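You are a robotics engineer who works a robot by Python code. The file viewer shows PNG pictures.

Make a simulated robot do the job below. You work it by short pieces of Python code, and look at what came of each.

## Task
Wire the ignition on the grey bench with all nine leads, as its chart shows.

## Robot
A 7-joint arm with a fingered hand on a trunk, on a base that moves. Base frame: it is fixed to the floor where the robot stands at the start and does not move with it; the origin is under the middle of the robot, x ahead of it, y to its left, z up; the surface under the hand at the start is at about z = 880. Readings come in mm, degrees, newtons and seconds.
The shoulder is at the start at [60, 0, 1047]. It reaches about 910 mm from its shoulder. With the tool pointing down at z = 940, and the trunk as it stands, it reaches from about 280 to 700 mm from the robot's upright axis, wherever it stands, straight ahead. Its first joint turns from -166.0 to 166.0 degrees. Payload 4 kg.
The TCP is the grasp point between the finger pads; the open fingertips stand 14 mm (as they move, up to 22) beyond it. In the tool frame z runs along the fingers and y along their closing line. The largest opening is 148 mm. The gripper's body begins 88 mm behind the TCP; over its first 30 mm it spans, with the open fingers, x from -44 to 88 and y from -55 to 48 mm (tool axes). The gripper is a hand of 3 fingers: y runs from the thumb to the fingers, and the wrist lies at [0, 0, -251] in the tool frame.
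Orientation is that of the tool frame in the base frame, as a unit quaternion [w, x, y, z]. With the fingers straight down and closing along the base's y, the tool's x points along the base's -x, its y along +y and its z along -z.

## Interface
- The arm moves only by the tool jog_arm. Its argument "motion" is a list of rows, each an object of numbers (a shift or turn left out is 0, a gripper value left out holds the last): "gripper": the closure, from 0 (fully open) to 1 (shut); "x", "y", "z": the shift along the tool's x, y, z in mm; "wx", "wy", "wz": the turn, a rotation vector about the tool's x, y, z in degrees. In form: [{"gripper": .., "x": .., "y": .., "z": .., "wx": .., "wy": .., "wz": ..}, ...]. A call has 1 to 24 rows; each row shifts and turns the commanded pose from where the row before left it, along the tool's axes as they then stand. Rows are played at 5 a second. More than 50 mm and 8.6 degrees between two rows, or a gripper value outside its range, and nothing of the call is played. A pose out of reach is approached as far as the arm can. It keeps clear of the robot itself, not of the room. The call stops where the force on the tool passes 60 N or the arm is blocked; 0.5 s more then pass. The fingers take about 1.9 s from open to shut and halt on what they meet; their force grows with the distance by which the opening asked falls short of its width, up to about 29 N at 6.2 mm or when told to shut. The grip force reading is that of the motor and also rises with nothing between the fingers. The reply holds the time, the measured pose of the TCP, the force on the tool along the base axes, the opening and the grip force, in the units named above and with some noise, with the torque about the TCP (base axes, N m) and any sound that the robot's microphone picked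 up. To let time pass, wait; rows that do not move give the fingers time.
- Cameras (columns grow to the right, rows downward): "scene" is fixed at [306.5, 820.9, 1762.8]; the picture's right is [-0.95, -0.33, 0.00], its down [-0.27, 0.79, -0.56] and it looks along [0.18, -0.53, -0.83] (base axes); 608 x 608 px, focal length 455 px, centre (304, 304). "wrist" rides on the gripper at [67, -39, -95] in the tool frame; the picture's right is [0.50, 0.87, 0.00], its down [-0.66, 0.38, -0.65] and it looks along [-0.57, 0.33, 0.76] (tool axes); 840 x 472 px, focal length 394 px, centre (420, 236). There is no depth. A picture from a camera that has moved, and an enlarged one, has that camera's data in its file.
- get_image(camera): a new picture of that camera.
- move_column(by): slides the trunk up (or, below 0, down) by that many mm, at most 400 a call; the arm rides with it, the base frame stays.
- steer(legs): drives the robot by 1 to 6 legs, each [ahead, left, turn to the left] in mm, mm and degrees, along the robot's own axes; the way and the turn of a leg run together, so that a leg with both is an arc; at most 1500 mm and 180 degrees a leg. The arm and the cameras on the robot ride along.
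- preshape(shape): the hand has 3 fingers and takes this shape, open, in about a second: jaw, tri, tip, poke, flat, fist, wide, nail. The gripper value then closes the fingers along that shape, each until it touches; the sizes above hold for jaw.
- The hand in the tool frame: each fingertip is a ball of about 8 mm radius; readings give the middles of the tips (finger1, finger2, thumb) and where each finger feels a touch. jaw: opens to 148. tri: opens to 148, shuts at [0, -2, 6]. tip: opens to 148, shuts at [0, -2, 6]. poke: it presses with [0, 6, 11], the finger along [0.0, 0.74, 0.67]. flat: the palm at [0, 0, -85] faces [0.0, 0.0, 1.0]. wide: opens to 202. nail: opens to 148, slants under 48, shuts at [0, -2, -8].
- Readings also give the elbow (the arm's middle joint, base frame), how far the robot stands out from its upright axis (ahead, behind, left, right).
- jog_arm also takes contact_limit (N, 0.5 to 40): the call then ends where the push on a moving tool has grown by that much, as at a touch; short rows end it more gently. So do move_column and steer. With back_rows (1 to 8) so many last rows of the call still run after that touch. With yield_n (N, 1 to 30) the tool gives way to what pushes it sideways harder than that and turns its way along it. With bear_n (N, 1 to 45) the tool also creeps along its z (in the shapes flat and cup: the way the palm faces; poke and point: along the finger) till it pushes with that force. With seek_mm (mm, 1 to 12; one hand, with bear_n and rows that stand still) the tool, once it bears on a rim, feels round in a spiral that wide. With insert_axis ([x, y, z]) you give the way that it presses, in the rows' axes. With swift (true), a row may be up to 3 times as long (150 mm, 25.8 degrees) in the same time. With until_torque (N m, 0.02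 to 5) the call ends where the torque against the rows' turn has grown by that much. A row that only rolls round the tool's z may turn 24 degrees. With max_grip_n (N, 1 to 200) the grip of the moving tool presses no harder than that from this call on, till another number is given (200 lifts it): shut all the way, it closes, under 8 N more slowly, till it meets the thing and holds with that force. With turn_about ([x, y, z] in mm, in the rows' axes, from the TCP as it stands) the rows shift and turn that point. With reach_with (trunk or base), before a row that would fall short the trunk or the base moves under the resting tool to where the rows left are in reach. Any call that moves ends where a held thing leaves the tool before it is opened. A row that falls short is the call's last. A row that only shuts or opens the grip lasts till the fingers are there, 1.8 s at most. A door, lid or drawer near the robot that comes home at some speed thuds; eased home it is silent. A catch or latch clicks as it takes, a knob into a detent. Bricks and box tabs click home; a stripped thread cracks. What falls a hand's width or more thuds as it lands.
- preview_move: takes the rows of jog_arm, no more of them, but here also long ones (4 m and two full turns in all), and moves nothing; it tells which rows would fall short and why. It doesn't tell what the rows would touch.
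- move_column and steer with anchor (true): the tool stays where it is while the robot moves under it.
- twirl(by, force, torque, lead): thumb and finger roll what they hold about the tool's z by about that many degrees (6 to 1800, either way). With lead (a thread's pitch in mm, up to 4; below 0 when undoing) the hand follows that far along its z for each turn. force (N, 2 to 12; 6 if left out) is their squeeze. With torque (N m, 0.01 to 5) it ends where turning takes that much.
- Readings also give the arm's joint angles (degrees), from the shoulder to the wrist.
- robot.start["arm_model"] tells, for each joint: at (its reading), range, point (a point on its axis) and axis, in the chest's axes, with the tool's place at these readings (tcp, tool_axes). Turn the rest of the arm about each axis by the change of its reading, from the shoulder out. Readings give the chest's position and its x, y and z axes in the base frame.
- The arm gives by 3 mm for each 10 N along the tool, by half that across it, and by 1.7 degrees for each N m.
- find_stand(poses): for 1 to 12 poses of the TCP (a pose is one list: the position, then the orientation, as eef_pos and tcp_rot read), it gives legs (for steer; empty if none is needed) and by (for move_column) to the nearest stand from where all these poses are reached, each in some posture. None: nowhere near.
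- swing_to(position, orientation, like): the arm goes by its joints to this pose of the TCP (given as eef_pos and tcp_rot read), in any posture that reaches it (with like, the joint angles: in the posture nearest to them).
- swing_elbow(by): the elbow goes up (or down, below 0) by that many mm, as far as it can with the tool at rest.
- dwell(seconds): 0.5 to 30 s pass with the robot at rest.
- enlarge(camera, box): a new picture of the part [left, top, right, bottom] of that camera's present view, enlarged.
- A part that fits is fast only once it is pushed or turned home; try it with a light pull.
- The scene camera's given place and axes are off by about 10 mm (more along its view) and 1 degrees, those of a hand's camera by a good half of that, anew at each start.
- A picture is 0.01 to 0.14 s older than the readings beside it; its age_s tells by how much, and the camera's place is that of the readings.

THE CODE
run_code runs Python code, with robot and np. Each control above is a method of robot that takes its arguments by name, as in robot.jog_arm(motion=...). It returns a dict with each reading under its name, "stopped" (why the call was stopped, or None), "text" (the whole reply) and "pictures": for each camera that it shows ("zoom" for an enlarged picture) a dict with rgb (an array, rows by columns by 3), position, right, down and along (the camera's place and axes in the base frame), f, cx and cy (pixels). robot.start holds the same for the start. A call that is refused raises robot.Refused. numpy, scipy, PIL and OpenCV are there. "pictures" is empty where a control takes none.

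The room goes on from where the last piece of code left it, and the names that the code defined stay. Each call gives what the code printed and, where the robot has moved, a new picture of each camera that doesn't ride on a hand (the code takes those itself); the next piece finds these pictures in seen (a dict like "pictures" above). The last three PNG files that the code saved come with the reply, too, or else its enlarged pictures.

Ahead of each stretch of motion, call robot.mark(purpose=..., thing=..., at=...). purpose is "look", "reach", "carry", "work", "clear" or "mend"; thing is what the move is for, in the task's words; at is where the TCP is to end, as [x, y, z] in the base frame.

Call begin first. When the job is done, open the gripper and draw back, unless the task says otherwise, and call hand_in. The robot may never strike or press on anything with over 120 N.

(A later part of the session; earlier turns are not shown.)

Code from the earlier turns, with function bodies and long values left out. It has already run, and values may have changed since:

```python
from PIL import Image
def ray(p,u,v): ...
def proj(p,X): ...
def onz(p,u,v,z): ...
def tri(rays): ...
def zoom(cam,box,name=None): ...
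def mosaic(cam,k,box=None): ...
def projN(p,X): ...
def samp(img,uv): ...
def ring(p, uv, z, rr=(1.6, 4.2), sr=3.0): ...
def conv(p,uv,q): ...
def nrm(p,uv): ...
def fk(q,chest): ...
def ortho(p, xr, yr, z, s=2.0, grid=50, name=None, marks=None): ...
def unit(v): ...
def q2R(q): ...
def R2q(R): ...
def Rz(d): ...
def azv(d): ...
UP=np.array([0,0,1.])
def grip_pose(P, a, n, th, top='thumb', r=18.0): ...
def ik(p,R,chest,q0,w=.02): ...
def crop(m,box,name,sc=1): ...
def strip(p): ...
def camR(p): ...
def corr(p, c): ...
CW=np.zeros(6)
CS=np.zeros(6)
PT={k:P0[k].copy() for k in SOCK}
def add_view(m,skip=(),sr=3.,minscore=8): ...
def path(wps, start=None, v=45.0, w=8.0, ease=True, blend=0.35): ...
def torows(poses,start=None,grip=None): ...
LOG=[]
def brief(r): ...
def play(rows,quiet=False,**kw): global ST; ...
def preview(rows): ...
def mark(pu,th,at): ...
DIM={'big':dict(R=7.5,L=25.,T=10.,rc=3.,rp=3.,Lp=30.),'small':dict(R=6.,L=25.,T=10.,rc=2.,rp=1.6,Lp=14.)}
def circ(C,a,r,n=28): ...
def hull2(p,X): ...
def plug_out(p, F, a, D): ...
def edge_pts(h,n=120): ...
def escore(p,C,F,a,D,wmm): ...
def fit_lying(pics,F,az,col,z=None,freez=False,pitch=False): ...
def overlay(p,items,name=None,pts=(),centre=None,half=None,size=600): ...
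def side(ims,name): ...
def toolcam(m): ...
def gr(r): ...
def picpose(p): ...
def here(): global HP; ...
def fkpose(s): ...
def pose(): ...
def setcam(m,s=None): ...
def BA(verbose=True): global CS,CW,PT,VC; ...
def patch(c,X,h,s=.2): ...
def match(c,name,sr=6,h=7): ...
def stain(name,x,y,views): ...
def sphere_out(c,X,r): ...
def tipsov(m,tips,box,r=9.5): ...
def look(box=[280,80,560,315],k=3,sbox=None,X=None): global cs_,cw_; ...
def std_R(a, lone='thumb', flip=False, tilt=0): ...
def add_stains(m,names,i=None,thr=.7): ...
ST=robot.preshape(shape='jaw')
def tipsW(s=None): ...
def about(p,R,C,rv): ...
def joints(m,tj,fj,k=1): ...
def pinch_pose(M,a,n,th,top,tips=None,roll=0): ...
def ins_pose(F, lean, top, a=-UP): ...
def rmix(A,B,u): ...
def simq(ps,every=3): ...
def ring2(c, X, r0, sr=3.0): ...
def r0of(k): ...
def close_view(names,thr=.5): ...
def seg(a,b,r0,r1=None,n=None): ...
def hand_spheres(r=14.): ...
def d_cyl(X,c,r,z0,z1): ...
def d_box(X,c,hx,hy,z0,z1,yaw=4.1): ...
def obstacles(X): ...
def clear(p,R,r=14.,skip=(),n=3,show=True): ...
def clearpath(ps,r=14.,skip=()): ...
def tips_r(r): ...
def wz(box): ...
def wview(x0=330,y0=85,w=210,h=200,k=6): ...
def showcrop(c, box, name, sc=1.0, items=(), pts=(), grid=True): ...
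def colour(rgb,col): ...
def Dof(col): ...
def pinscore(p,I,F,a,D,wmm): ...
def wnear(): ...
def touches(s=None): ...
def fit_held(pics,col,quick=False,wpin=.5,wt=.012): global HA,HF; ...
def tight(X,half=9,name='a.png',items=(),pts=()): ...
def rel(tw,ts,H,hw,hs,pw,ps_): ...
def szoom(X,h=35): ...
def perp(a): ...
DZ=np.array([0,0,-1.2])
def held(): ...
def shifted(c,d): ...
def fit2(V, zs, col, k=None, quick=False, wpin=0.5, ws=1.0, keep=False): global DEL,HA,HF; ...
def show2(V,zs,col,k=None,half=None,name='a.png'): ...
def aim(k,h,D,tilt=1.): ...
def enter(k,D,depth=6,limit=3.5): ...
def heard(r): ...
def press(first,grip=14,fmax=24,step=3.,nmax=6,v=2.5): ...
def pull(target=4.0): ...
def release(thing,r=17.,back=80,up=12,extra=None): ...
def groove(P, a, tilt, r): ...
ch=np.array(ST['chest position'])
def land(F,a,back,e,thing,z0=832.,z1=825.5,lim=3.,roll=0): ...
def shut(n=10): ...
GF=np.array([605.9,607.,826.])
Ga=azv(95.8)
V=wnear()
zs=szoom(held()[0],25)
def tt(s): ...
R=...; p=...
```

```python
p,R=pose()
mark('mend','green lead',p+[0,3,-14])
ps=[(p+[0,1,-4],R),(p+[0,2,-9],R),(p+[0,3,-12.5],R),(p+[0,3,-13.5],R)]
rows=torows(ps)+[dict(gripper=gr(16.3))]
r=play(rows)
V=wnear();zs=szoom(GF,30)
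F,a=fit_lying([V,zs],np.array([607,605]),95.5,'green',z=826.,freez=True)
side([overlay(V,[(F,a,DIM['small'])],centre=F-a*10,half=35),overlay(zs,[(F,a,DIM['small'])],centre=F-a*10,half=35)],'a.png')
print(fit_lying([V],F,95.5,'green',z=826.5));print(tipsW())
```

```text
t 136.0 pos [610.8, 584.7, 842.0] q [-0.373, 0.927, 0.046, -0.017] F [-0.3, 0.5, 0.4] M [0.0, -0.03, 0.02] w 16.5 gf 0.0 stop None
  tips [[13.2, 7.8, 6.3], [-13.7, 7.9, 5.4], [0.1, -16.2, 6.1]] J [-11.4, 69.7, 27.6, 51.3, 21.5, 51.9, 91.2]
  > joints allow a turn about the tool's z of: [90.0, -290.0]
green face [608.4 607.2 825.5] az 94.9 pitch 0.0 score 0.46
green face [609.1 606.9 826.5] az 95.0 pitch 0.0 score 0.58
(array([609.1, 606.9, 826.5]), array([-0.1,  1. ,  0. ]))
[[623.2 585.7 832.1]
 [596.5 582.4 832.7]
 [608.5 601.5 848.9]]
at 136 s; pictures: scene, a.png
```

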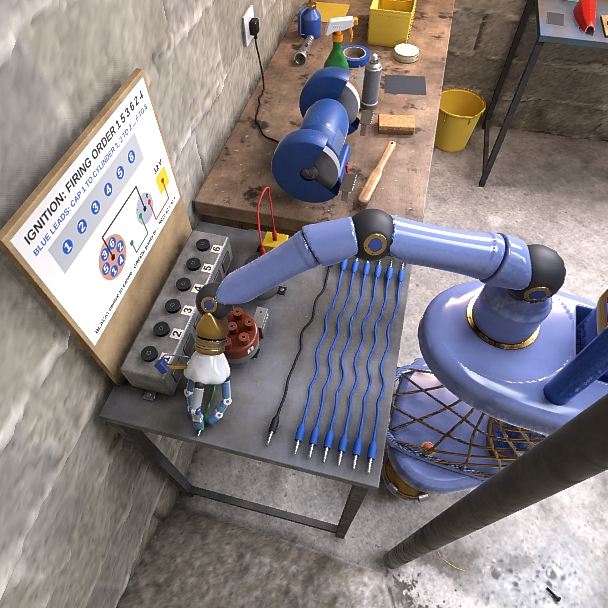

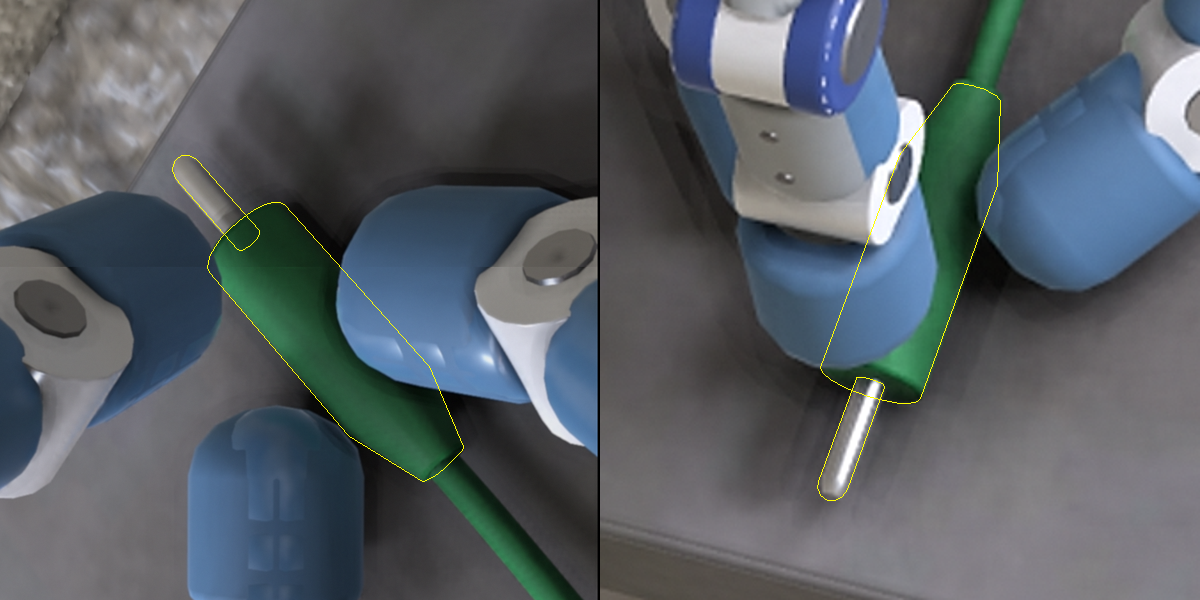

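```python
def shut2(dn=2.6,n=10,n0=6):
    p,R=pose()
    rows=torows([(p-[0,0,dn*.6],R),(p-[0,0,dn],R)],grip=1.)+[dict(),dict(),dict()]
    r=play(rows,quiet=True,max_grip_n=n0)
    print('shut',r['fingertips'],tt(r),'gf',r['finger_force'],'F',r['force'],'Tz',tipsW()[:,2].round(1),r['stopped'] or '');return r
GF=np.array([608.8,607.,826.]);Ga=azv(95.)
land(GF,Ga,21,45,'green lead',z0=831.)
shut2();
```

```text
landed stopped in row 8: the force on the tool changed by as much as was asked; the commanded pose now lies on the row's line, as far along as the tool got tips [[624.8, 586.8, 829.2], [597.5, 585.1, 830.1], [610.3, 602.4, 846.3]] F [-0.3, -0.6, 1.8] touch [[11.1, 11.2, 14.7], [-10.6, 11.5, 14.7], None]
shut [[11.5, 5.3, 5.3], [-10.7, 4.2, 5.0], [0.1, -6.3, 5.5]] [[6.0, 5.9, 6.1], [-5.5, 4.9, 5.8], [0.4, -0.7, 8.2]] gf 6.2 F [0.4, -1.1, 1.5] Tz [828.8 829.9 836.9]
at 139 s; pictures: scene
```

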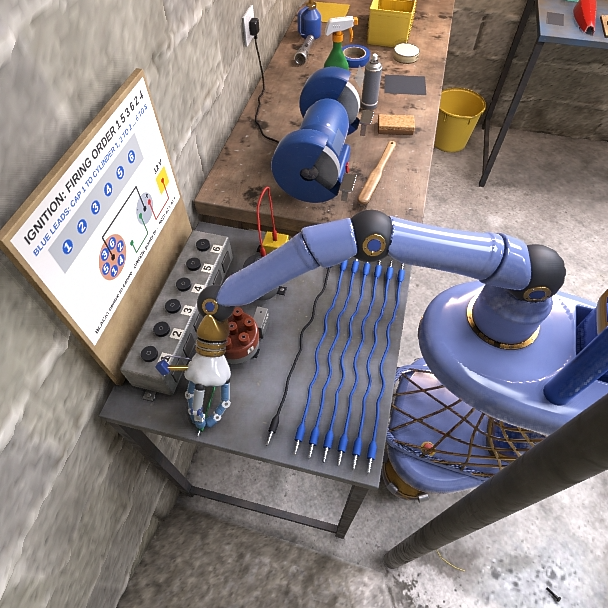

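```python
p,R=pose();HF=R.T@(GF+[0,0,0]-p);HA=R.T@Ga
mark('carry','green lead',p+[6,-10,30])
r=play(torows([(p+[0,0,3],R),(p+[1,-2,10],R),(p+[3,-6,21],R),(p+[6,-10,30],R)]),max_grip_n=9)
V=wnear();zs=szoom(held()[0],25);DEL=DZ.copy();fit2(V,zs,'green');show2(V,zs,'green')
M=corr(mosaic('scene',4,[150,190,302,342]),CS);ortho(M,(560,760),(130,380),826,s=3.5,name='b.png');
```

```text
t 140.8 pos [616.0, 577.7, 865.7] q [-0.381, 0.923, 0.041, -0.018] F [0.1, -0.3, 0.6] M [-0.02, 0.01, 0.0] w 5.3 gf 9.3 stop None
  tips [[11.0, 4.1, 4.6], [-10.7, 4.2, 5.0], [0.6, -4.4, 4.3]] J [-10.3, 67.7, 27.8, 51.2, 22.2, 53.8, 91.9]
  > touch: [[6.1, 5.4, 7.2], [-5.3, 4.7, 7.4], [0.7, 0.2, 7.6]]
  > joints allow a turn about the tool's z of: [90.0, -290.0]
fit: change [-0.3, 1.2, 0.9, -0.0, 2.7, -0.3] scores [0.6700000166893005, 0.7099999785423279] [1.76, 1.77, 1.77, 1.77, 1.61] theta 42.4 grip 19.9 off [0.1, 3.7, 3.7] DEL [ 0.2 -0.1 -1. ] | tip [613.5 612.4 852.9] tilt [-4.9, 57.0]
at 141 s; pictures: scene, a.png, b.png
```

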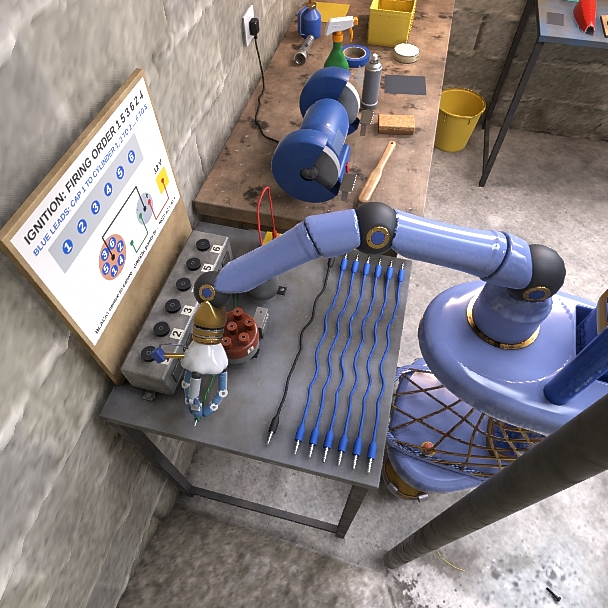

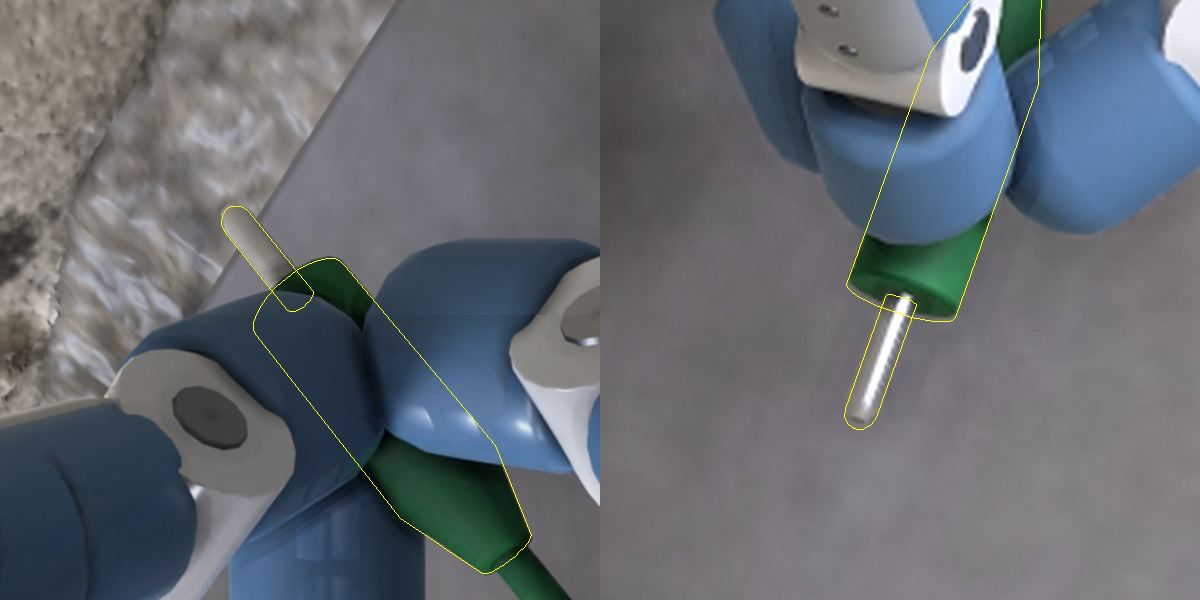

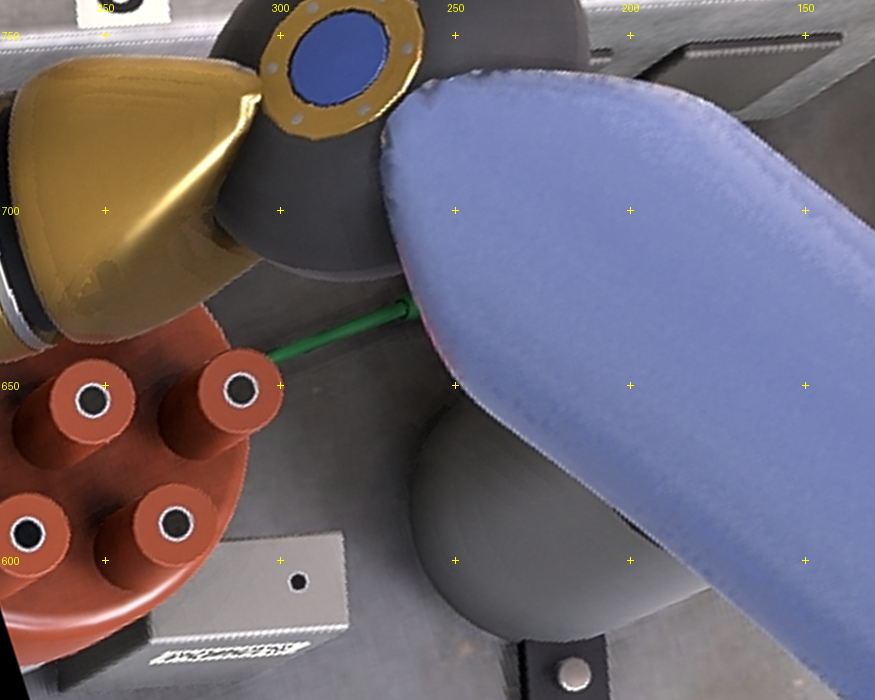

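```python
def tp(P,az,e):
    # thumb-top tool pose, TCP at P, z along azimuth az and e below the horizontal
    return np.array(P,float),grip_pose(P,azv(az),UP,e,'thumb')[1]
print(np.abs(tp([0,0,0],95,45)[1]-pose()[1]).max())
wps=[tp([660,540,950],82,40),tp([690,450,1075],62,28),tp([655,365,1165],55,18),tp([545,330,1185],62,18)]
ps=path(wps,v=30,w=5);clearpath(ps[:8],12.);simq(ps);rows=torows(ps);preview(rows);print(len(rows))
```

```text
0.002129870825662225
clearance [21, 16, 23, 35, 52, 66, 84, 104]
[(16.4, 'block', 'f1-mid'), (25.2, 'tcap5', 'f2-palm'), (38.2, 'tcap3', 'palm')]
[622.2 572.8 878.8] [-9. 66. 28. 53. 23. 53. 93.] 0.0 elbow [ 363.3  239.7 1152.9] wrist [ 632.3  393.8 1054.5] cam [691.3 536.1 973.2]
[657.7 538.5 949.3] [-3. 58. 30. 59. 28. 48. 97.] 0.0 elbow [ 350.8  206.  1196.2] wrist [ 630.7  347.6 1110. ] cam [ 717.2  481.8 1040.3]
[ 676.4  490.8 1018.4] [ 7. 49. 34. 70. 36. 39. 96.] 0.0 elbow [ 323.4  160.8 1244.7] wrist [ 607.2  293.1 1156.7] cam [ 720.3  414.6 1103.9]
[ 683.6  439.4 1085.3] [18. 41. 41. 80. 45. 33. 93.] 0.0 elbow [ 286.7  121.2 1282.4] wrist [ 576.5  242.7 1198.4] cam [ 710.2  348.5 1163.1]
[ 661.5  383.2 1145.5] [34. 34. 52. 90. 57. 32. 84.] 0.0 elbow [ 235.3   81.  1314.4] wrist [ 531.7  186.6 1232.1] cam [ 675.7  283.2 1215. ]
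[ 599.1  347.2 1175.2] [ 51.  24.  60. 102.  66.  40.  76.] 0.0 elbow [ 171.4   71.7 1346.1] wrist [ 474.6  143.6 1252.7] cam [ 615.4  245.5 1241.6]
[ 545.  330. 1185.] [ 63.  16.  64. 109.  71.  52.  72.] 0.0 elbow [ 126.    92.9 1366.9] wrist [ 432.9  119.2 1262.6] cam [ 567.4  229.4 1251.4]
preview: every row is in reach
fingertips at the last pose, as now bent (base frame): [[555.0, 326.0, 1178.0], [536.0, 337.0, 1178.0], [546.0, 333.0, 1187.0]]
19
at 141 s; pictures: scene
```

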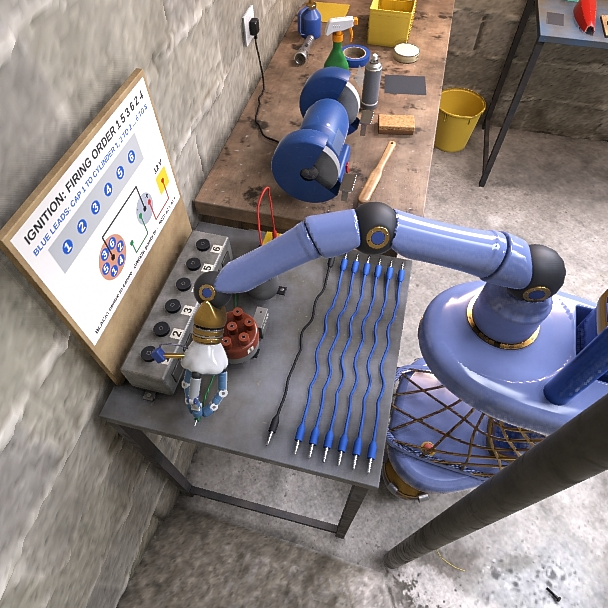

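```python
wps=[tp([660,540,950],82,40),tp([690,450,1075],62,28),tp([668,385,1150],56,20)]
ps=path(wps,v=28,w=5);mark('carry','green lead',ps[-1][0]);r=play(torows(ps))
M=corr(mosaic('scene',4,[130,190,282,342]),CS)
z=zoom('scene',[110,170,330,390],'a.png')
```

```text
t 141.7 pos [624.3, 570.7, 877.5] q [-0.386, 0.922, 0.026, -0.006] F [0.6, -0.2, -0.1] M [0.01, 0.01, 0.03] w 5.4 gf 8.7 stop stopped in row 3: the held thing left the tool; the commanded pose is now the measured one
  tips [[10.3, 3.4, 4.2], [-9.0, 2.8, 4.8], [0.3, -3.7, 4.9]] J [-9.2, 66.1, 27.8, 52.8, 23.3, 52.3, 92.2]
  > joints allow a turn about the tool's z of: [90.0, -300.0]
  > stopped in row 3: the held thing left the tool; the commanded pose is now the measured one
at 142 s; pictures: scene, a.png
```

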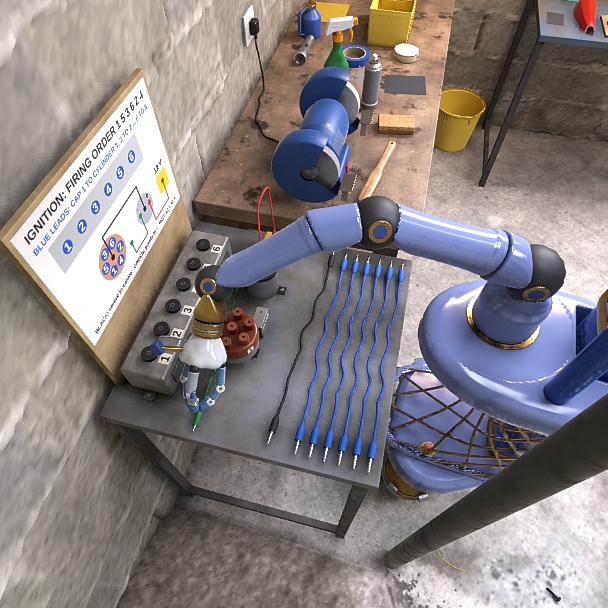

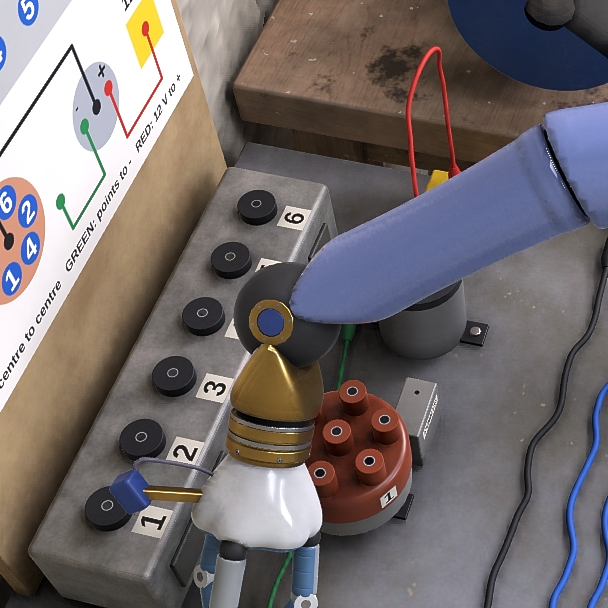

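```python
V=corr(setcam(mosaic('wrist',3,[280,20,560,335])),CW);zs=szoom(np.array([612,595,840.]),30)
side([Image.fromarray(V['rgb']).resize((540,607)),Image.fromarray(zs['rgb'])],'a.png')
print(ST['text'])
for s in LOG[-5:]: print(s['clock'],s['fingertips'],tt(s),s['finger_force'],s['gripper_width'])
```

```text
clock: 141.7
eef_pos: [624.3, 570.7, 877.5]
tcp_rot: [-0.386, 0.922, 0.026, -0.006]
force: [0.6, -0.2, -0.1]
moment: [0.01, 0.01, 0.03]
gripper_width: 5.4
finger_force: 8.7
shape: jaw
fingertips: [[10.3, 3.4, 4.2], [-9.0, 2.8, 4.8], [0.3, -3.7, 4.9]]
joint angles: [-9.2, 66.1, 27.8, 52.8, 23.3, 52.3, 92.2]
elbow: [363.8, 238.3, 1152.6]
joints allow a turn about the tool's z of: [90.0, -300.0]
trunk travel left (down, up): [-482.0, 108.0]
robot x, y, heading: [-11.2, 168.4, -0.2]
stands out: [731.0, 298.0, 417.0, 289.0]
chest position: [-11.3, 172.1, 1046.8]
chest axes: [[1.0, -0.0032, 0.0], [0.0032, 1.0, 0.0001], [0.0, -0.0001, 1.0]]
stopped in row 3: the held thing left the tool; the commanded pose is now the measured one
136.0 [[13.2, 7.8, 6.3], [-13.7, 7.9, 5.4], [0.1, -16.2, 6.1]] [None, None, None] 0.0 16.5
138.1 [[13.2, 7.8, 6.3], [-14.2, 6.6, 6.2], [0.1, -16.2, 6.1]] [[11.1, 11.2, 14.7], [-10.6, 11.5, 14.7], None] 0.1 16.5
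139.5 [[11.5, 5.3, 5.3], [-10.7, 4.2, 5.0], [0.1, -6.3, 5.5]] [[6.0, 5.9, 6.1], [-5.5, 4.9, 5.8], [0.4, -0.7, 8.2]] 6.2 6.3
140.8 [[11.0, 4.1, 4.6], [-10.7, 4.2, 5.0], [0.6, -4.4, 4.3]] [[6.1, 5.4, 7.2], [-5.3, 4.7, 7.4], [0.7, 0.2, 7.6]] 9.3 5.3
141.7 [[10.3, 3.4, 4.2], [-9.0, 2.8, 4.8], [0.3, -3.7, 4.9]] [None, None, None] 8.7 5.4
at 142 s; pictures: a.png
```

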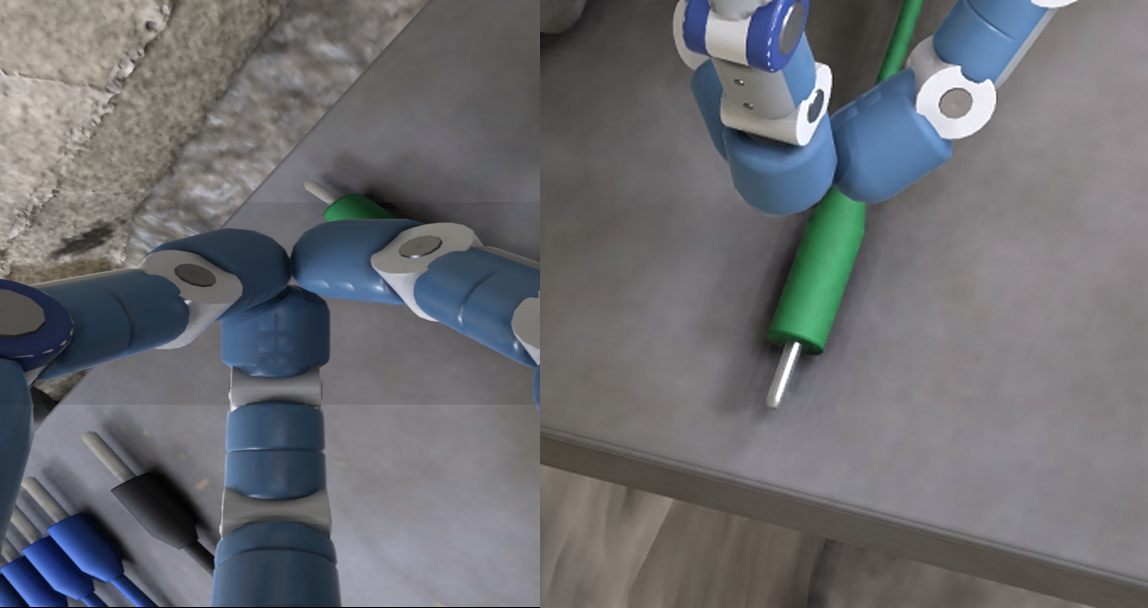

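```python
X,e=tri([ray(V,307*V['rgb'].shape[1]/540,184*V['rgb'].shape[0]/607),ray(zs,773-540,408)]);print('pin tip',X,e)
F,a=fit_lying([V,zs],X-azv(94)*14,94,'green',z=826.,freez=True)
side([overlay(V,[(F,a,DIM['small'])],centre=F-a*10,half=35),overlay(zs,[(F,a,DIM['small'])],centre=F-a*10,half=35)],'a.png')
for e in(44,45,46,47):
    g=pinch_pose(F-a*20+[0,0,829-F[2]],a,UP,e,'thumb',tips_r(15.8));clear(*g,15.8)
```

```text
pin tip [621.9 615.3 823.8] [0.07753678084608565, 0.07753678084611623]
green face [623.5 602.1 824. ] az 95.6 pitch 0.0 score 0.44
[(7.2, 'tcap5', 'flange'), (9.7, 'tcap3', 'flange'), (10.7, 'cap', 'palm')]
[(9.5, 'tcap5', 'flange'), (12.7, 'tcap3', 'flange'), (13.0, 'cap', 'palm')]
[(11.7, 'tcap5', 'flange'), (15.3, 'cap', 'palm'), (15.7, 'tcap3', 'flange')]
[(14.0, 'tcap5', 'flange'), (17.6, 'block', 'f1-mid'), (17.6, 'cap', 'palm')]
at 142 s; pictures: a.png
```

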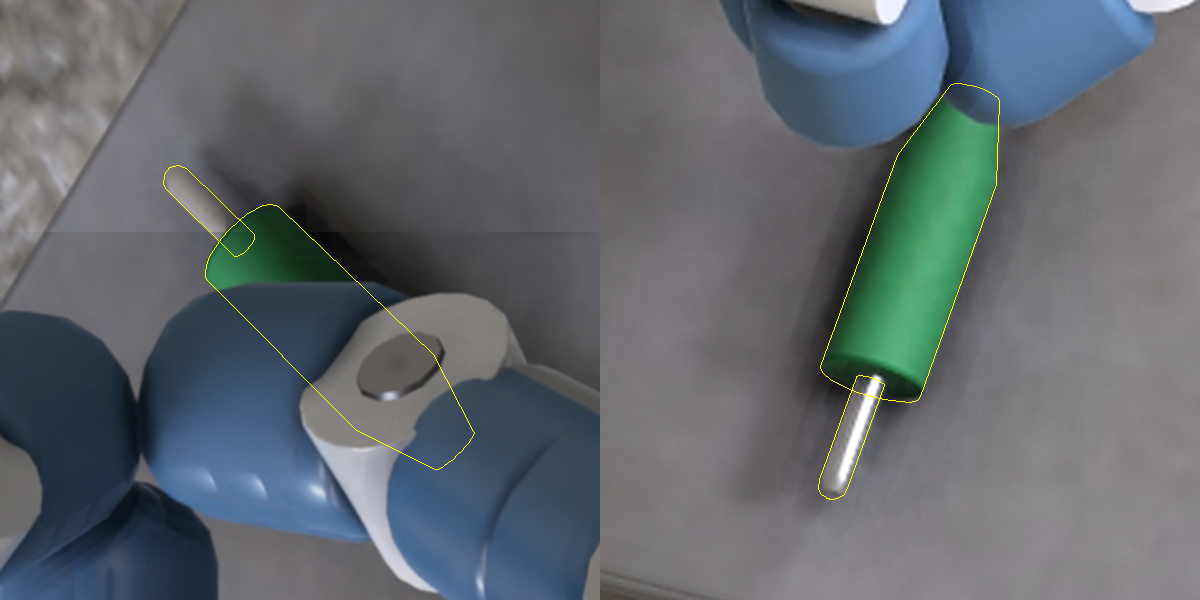

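```python
GF=np.array([624,602,826.]);Ga=azv(95.6)
M=GF-Ga*21;M[2]=840
g=pinch_pose(M,Ga,UP,44,'thumb',tips_r(16))
ps=path([g],v=12,w=5);clearpath(ps,16);simq(ps,10)
mark('mend','green lead',g[0])
r=play(torows(ps,grip=gr(16)))
V=wnear();zs=szoom(GF,30)
F,a=fit_lying([V,zs],GF,95.5,'green',z=826.,freez=True)
F,a=fit_lying([V],F,95.5,'green',z=826.)
side([overlay(V,[(F,a,DIM['small'])],centre=F-a*10,half=35),overlay(zs,[(F,a,DIM['small'])],centre=F-a*10,half=35)],'a.png')
```

```text
clearance [19, 17, 15, 14, 13]
[(13.3, 'tcap5', 'flange'), (16.9, 'tcap3', 'flange'), (17.0, 'block', 'f1-mid')]
[624.4 573.2 874.6] [-9. 67. 28. 52. 23. 53. 92.] 0.0 elbow [ 364.1  240.9 1149. ] wrist [ 633.5  394.1 1050.2] cam [692.9 536.6 969.5]
[625.9 582.3 849.9] [-11.  73.  28.  45.  22.  56.  91.] 0.0 elbow [ 369.8  253.3 1117. ] wrist [ 643.5  402.6 1024.3] cam [696.6 547.8 944. ]
t 143.9 pos [624.2, 581.1, 848.2] q [-0.392, 0.919, 0.043, -0.02] F [0.2, -0.2, 0.8] M [0.0, -0.04, 0.02] w 15.7 gf 0.1 stop None
  tips [[13.9, 8.0, 5.7], [-14.6, 7.5, 6.0], [0.5, -14.9, 6.5]] J [-11.2, 72.1, 27.7, 45.8, 22.8, 55.4, 90.5]
  > joints allow a turn about the tool's z of: [90.0, -290.0]
green face [623.4 601.9 824.6] az 95.8 pitch 0.0 score 0.45
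green face [624.3 601.4 826. ] az 95.9 pitch 0.0 score 0.56
at 144 s; pictures: scene, a.png
```

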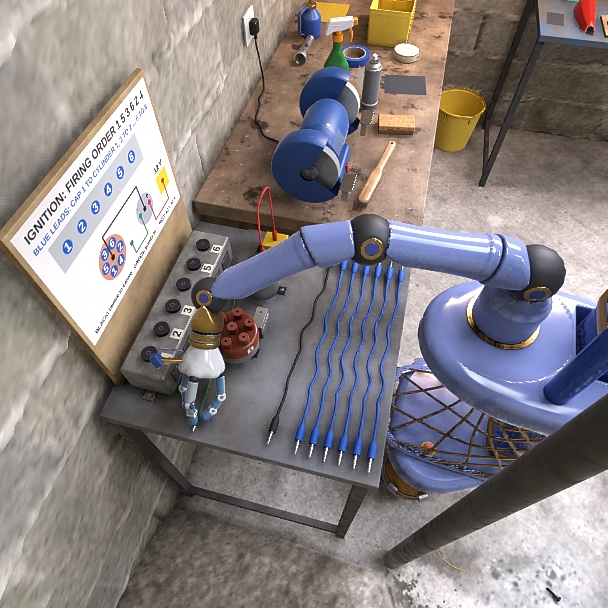

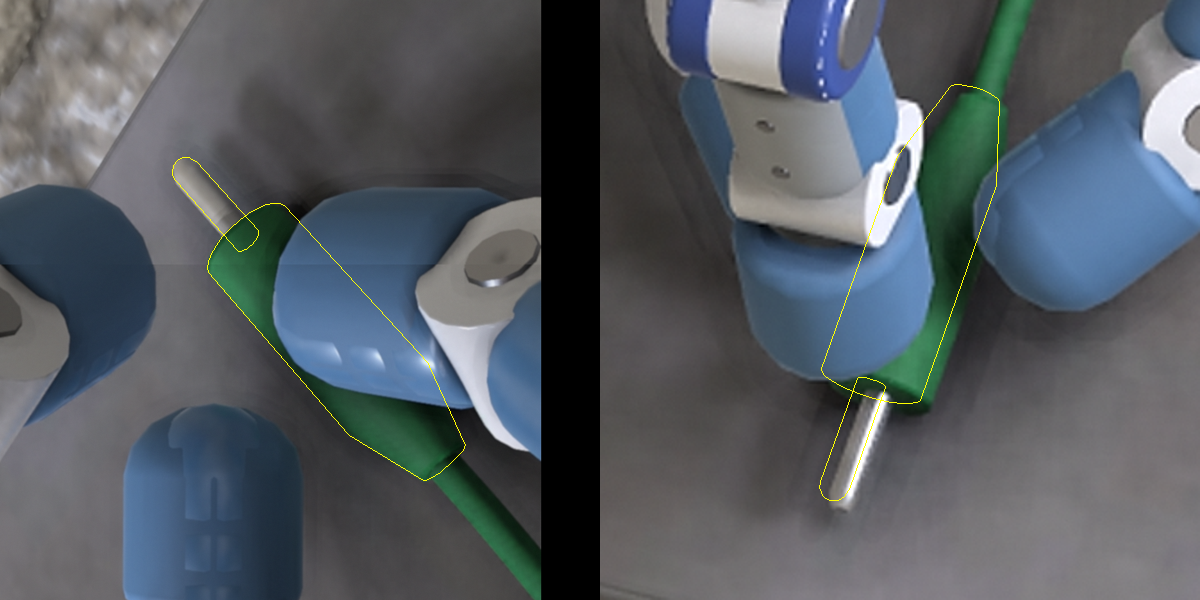

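```python
def shut3(rc,dn=2.4,n=9):
    p,R=pose()
    rows=torows([(p-[0,0,dn*.6],R),(p-[0,0,dn],R)],grip=gr(rc))+[dict(),dict(),dict()]
    r=play(rows,quiet=True,max_grip_n=n);stat('shut');return r
def stat(s=''):
    r=ST;print(s,r['clock'],r['fingertips'],tt(r),'w',r['gripper_width'],'gf',r['finger_force'],'F',r['force'],'Tz',tipsW()[:,2].round(1),r['stopped'] or '',heard(r))
GF=np.array([624.,601.6,826.]);Ga=azv(95.8)
land(GF,Ga,20.5,44,'green lead',z0=831.5)
shut3(11.5);
```

```text
landed stopped in row 9: the force on the tool changed by as much as was asked; the commanded pose now lies on the row's line, as far along as the tool got tips [[641.1, 583.8, 830.3], [613.2, 580.8, 830.1], [626.6, 598.1, 845.9]] F [-1.0, -0.2, 1.5] touch [[10.7, 11.6, 15.7], [-9.3, 10.0, 12.5], None]
shut 147.6 [[11.0, 3.8, 3.8], [-11.2, 3.2, 4.2], [0.0, -7.1, 2.7]] [[5.7, 4.3, 5.8], [-4.4, 4.5, 4.9], [-1.1, -1.7, 5.4]] w 11.6 gf 9.1 F [-0.8, -0.5, -0.3] Tz [830.2 830.4 838.9]
at 148 s; pictures: scene
```

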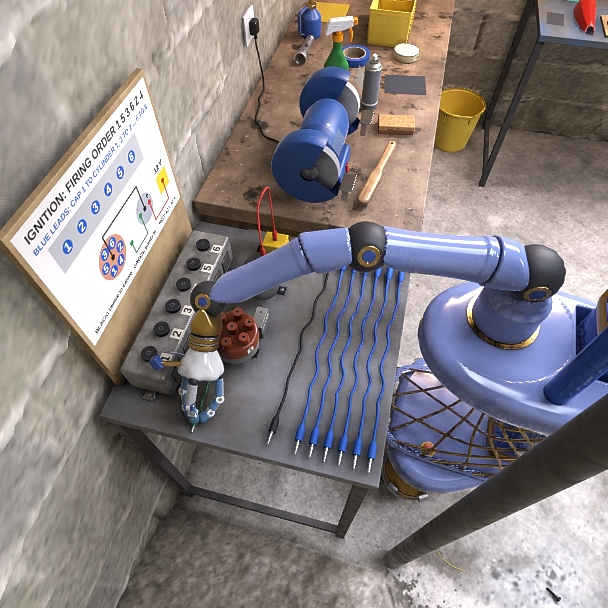

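```python
p,R=pose();HF=R.T@(GF+[0,0,1]-p);HA=R.T@Ga
mark('carry','green lead',p+[1,-2,10])
r=play(torows([(p+[0,0,3],R),(p+[0,-1,7],R),(p+[1,-2,10],R)]),quiet=True);stat('up')
for i in range(3):
    ST=robot.dwell(seconds=1.);stat('dwell')
V=wnear();zs=szoom(held()[0],25);DEL=DZ.copy();fit2(V,zs,'green');show2(V,zs,'green')
```

```text
up 148.8 [[10.4, 3.8, 5.2], [-10.6, 5.0, 4.1], [0.7, -7.2, 2.4]] [[6.1, 4.8, 5.6], [-5.4, 3.5, 5.2], None] w 13.1 gf 6.3 F [0.9, 0.3, -0.3] Tz [839.4 839.3 849.3]  
dwell 149.8 [[10.4, 3.8, 5.2], [-10.6, 5.0, 4.1], [0.7, -7.2, 2.4]] [[6.6, 5.3, 5.0], [-5.5, 3.5, 4.5], None] w 13.0 gf 6.8 F [-0.3, -0.4, 0.0] Tz [839.9 839.8 849.7]  
dwell 150.8 [[10.4, 3.8, 5.2], [-10.6, 5.0, 4.1], [0.7, -7.2, 2.4]] [[6.2, 5.0, 5.8], [-4.5, 3.5, 4.7], None] w 13.0 gf 6.5 F [0.6, 0.1, 0.3] Tz [839.9 839.8 849.7]  
dwell 151.8 [[10.4, 3.8, 5.2], [-10.6, 5.0, 4.1], [0.7, -7.2, 2.4]] [[5.8, 5.2, 6.5], [-5.0, 4.1, 4.6], None] w 13.0 gf 5.8 F [-0.4, -0.5, -0.5] Tz [839.9 839.8 849.7]  
fit: change [1.4, 1.4, 1.0, -1.1, -0.9, 0.1] scores [0.550000011920929, 1.0199999809265137] [1.96, 1.96, 1.96, 1.96, 1.96] theta 44.8 grip 20.4 off [-0.3, 2.6, 2.5] DEL [-0.1  0.  -1.3] | tip [623.2 615.9 835.5] tilt [-7.0, 56.9]
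at 152 s; pictures: scene, a.png
```

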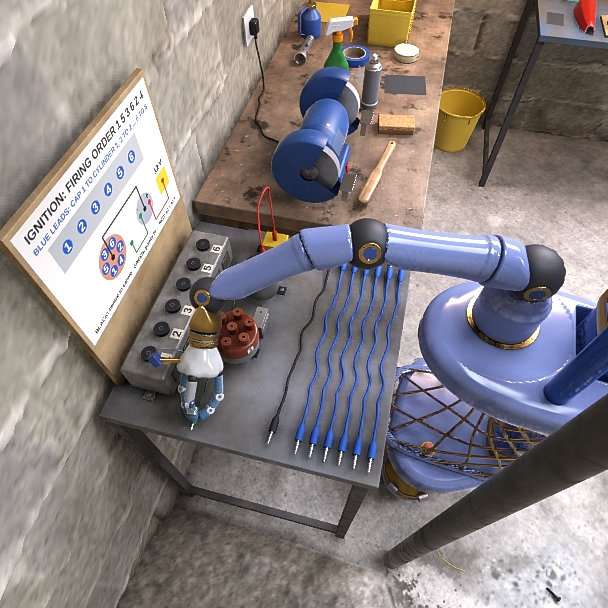

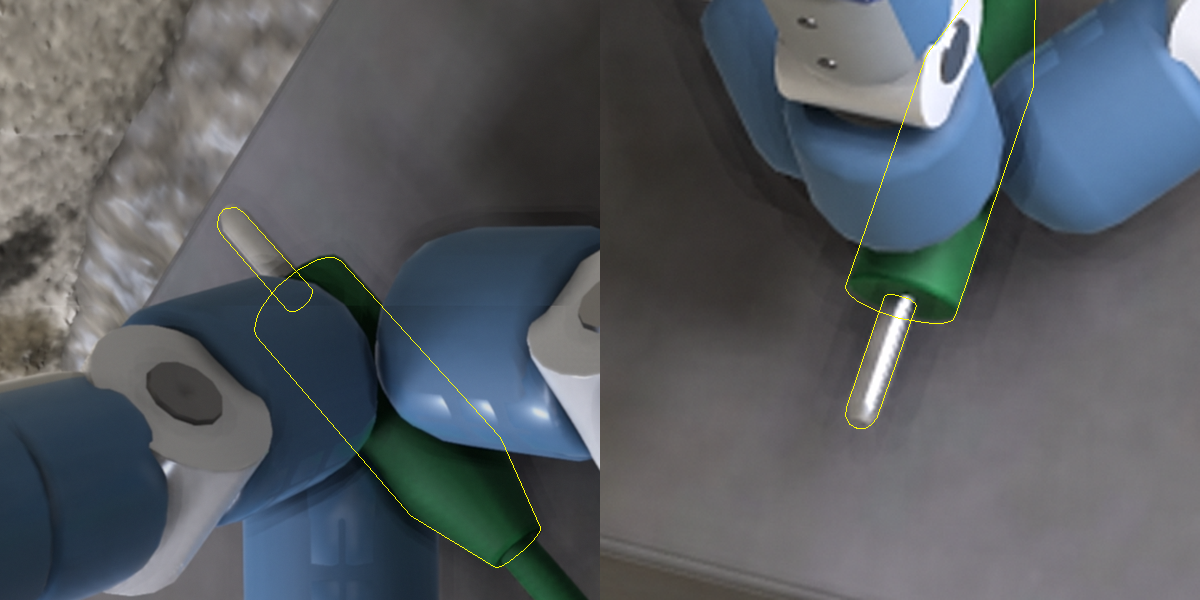

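```python
wps=[tp([640,570,890],92,44),tp([668,530,960],82,40),tp([690,450,1075],62,28),tp([668,385,1150],56,20)]
ps=path(wps,v=26,w=5);clearpath(ps[:8],12.);mark('carry','green lead',ps[-1][0]);r=play(torows(ps),quiet=True);stat()
z=zoom('scene',[110,170,330,390],'a.png')
```

```text
clearance [13, 9, 7, 18, 31, 49, 62, 78]
[(6.7, 'block', 'f1-mid'), (27.9, 'tcap5', 'f2-palm'), (34.6, 'tcy1', 'f1-mid')]
 155.4 [[10.0, 4.1, 4.4], [-10.6, 5.0, 4.1], [0.0, -7.1, 2.8]] [[4.8, 4.9, 6.3], [-5.0, 5.2, 6.1], [0.2, -1.7, 5.5]] w 11.8 gf 5.8 F [-0.1, 0.3, -0.2] Tz [1145.7 1144.9 1156.7]
at 156 s; pictures: scene, a.png
```

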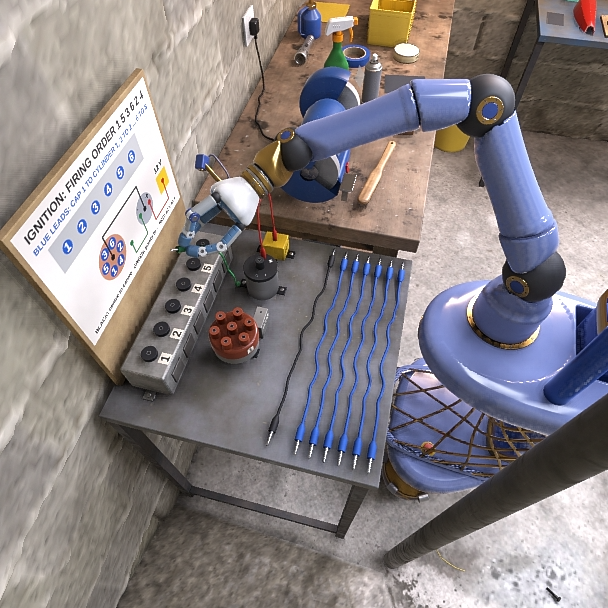

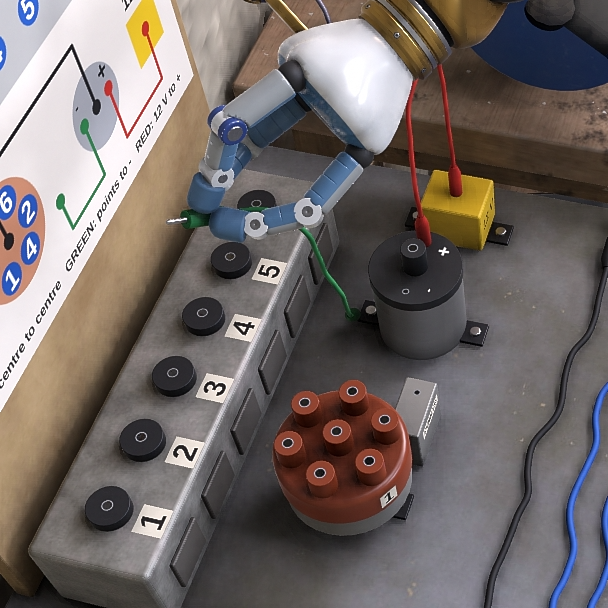

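```python
wps=[tp([635,372,1205],56,16),tp([545,350,1215],62,15),tp([525,290,1205],70,16)]
ps=path(wps,v=24,w=5);simq(ps,4);mark('carry','green lead',ps[-1][0]);r=play(torows(ps),quiet=True);stat()
z=zoom('scene',[170,170,390,390],'a.png')
W=corr(setcam(robot.get_image(camera='wrist')['pictures']['wrist']),CW);Image.fromarray(W['rgb']).save('b.png')
```

```text
[ 661.5  383.4 1160.8] [34. 32. 51. 90. 58. 33. 84.] 0.0 elbow [ 230.    85.4 1319.8] wrist [ 529.6  186.7 1243.7] cam [ 674.4  282.4 1229.1]
[ 595.9  362.4 1209.3] [ 50.  21.  60. 100.  70.  42.  77.] 0.0 elbow [ 161.8   87.1 1354.9] wrist [ 469.9  156.  1276.7] cam [ 610.8  258.3 1272.4]
[ 532.3  311.9 1208.6] [ 63.  16.  60. 105.  69.  62.  73.] 0.0 elbow [ 125.6   89.6 1366.6] wrist [ 438.2   89.2 1276.3] cam [ 562.5  211.2 1271.8]
[ 525.  290. 1205.] [ 64.  18.  59. 103.  65.  66.  73.] 0.0 elbow [ 129.4   76.2 1361.9] wrist [ 442.5   63.3 1274.2] cam [ 560.4  191.4 1268.7]
 158.4 [[10.5, 3.0, 4.4], [-10.4, 3.4, 4.0], [0.2, -7.0, 1.7]] [[3.8, 2.7, 5.3], [-3.6, 3.6, 4.8], None] w 11.9 gf 9.1 F [-0.5, -0.1, -0.4] Tz [1201.2 1201.  1211.6]
at 159 s; pictures: scene, a.png, b.png
```

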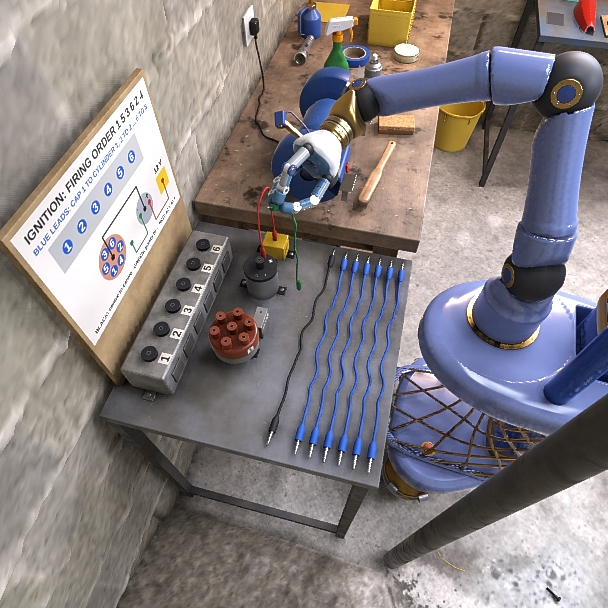

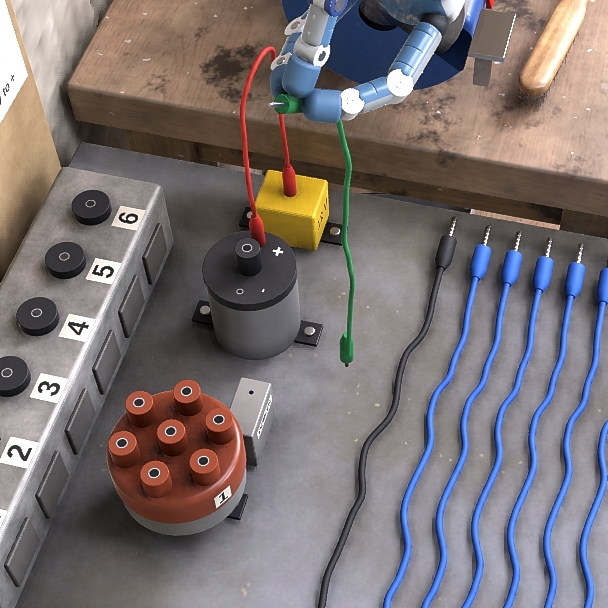

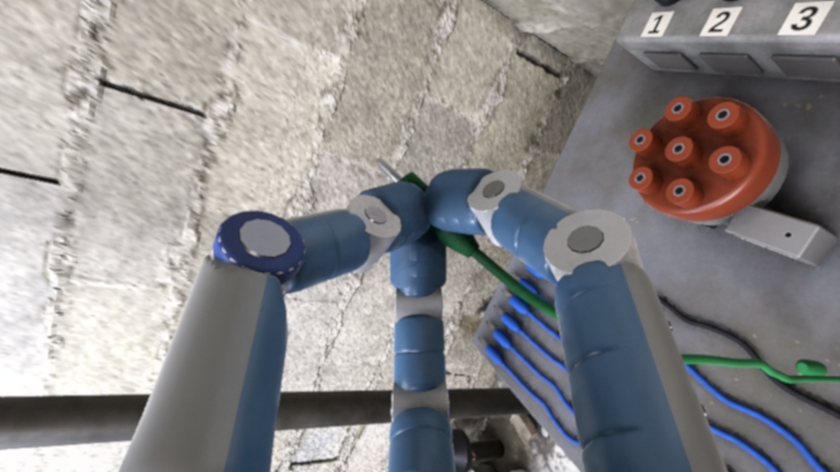

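```python
zc=corr(z,CS)
X,e=tri([ray(zc,346,345),ray(W,812,369)]);print('hanging plug',X,e, 'tcp',pose()[0])
V=wnear();fit_held([V],'green',wt=.001)
D=Dof('green')
for lean in(150,160,170,180):
    g=ins_pose(PT['minus'],lean,'thumb');print(lean,g[0]);clear(*g,12.,n=4)
    print(ik(*g,ch,np.array([0,60,20,60,0,50,0.])))
```

```text
hanging plug [510.5 257.5 886.3] [6.060545445309065, 6.060545445309088] tcp [ 525.7  290.9 1205.3]
held: change [2.5, 1.3, 1.2, 3.6, -35.0] score [0.85, 0.84, 0.85, 0.86, 0.83] theta 76.2 grip behind face 21.0 off [2.1, 4.3, 4.3] contacts [4.5, 7.4] | tip [ 537.   311.7 1224.9] tilt xy [11.9, 25.9]
150 [605.5 250.3 920.4]
[(-9.4, 'coil', 'thumb-tip'), (0.9, 'cap', 'cam'), (4.8, 'coiltower', 'f2-tip'), (7.3, 'tcap4', 'cam')]
(array([  -8.2,   45.9,   25.9,  117.5, -121. ,   81.2,  151.1]), np.float64(0.0327991090006036))
160 [605.2 248.5 920.4]
[(-9.4, 'coil', 'thumb-tip'), (2.7, 'coiltower', 'f2-tip'), (25.0, 'cap', 'cam'), (29.1, 'plug plus', 'f2-tip')]
(array([-30.9,  39.9,  -5.5, 124.9,  50.5, -63.4, -12. ]), np.float64(0.015362512287686543))
170 [605.1 246.7 920.4]
[(-9.4, 'coil', 'thumb-tip'), (-0.6, 'coiltower', 'f2-tip'), (23.9, 'plug plus', 'f2-tip'), (44.9, 'ptsbox', 'thumb-mid')]
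(array([-20.9,  38. ,  -0.7, 130.3,  32.3, -66. ,  -8.3]), np.float64(0.017609444090976232))
180 [605.4 244.9 920.4]
[(-11.9, 'coil', 'thumb-tip'), (-4.1, 'coiltower', 'f2-tip'), (19.0, 'plug plus', 'f2-tip'), (54.8, 'ptsbox', 'thumb-mid')]
(array([ -7.2,  37.3,   6.4, 133.4,  13.9, -67.9,  -8.5]), np.float64(0.019632173724578265))
at 164 s; pictures: 600_zoom.png, 601_zoom.png
```

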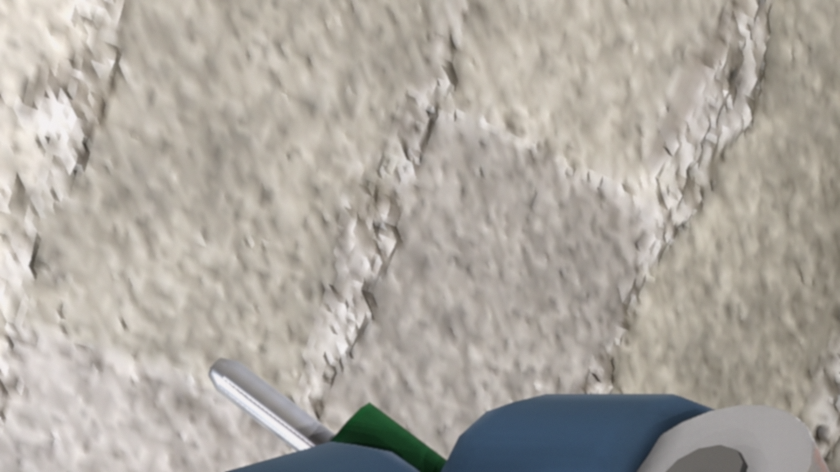

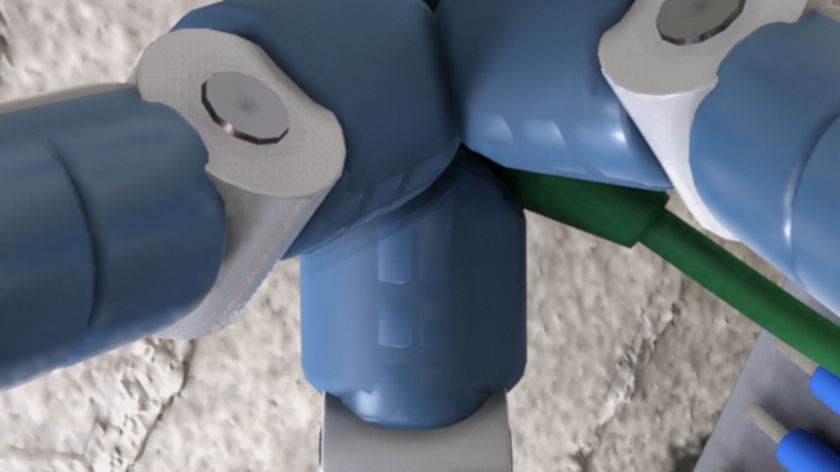

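```python
zs=szoom(held()[0],25);DEL=DZ.copy();fit2(V,zs,'green');show2(V,zs,'green');print(HF,HA)
ST=robot.dwell(seconds=.5);stat()
```

```text
fit: change [-1.8, 3.2, -0.4, -5.8, 11.7, 0.4] scores [0.7400000095367432, 0.17000000178813934] [0.98, 1.1, 2.11, 2.11, 2.11] theta 64.8 grip 17.5 off [0.3, 2.0, 8.2] DEL [-0.1  0.3 -1.4] | tip [ 534.8  321.  1219.2] tilt [9.6, 36.6]
[ -0.7 -10.6  19.8] [-0.1 -0.9  0.4]
 171.6 [[9.2, 3.1, 5.1], [-10.4, 3.4, 4.0], [-0.1, -7.0, 3.5]] [[4.8, 3.6, 10.0], [-5.9, 4.7, 11.9], None] w 9.6 gf 8.4 F [-0.2, 0.0, -0.8] Tz [1201.  1201.  1211.1]
at 172 s; pictures: scene, a.png
```

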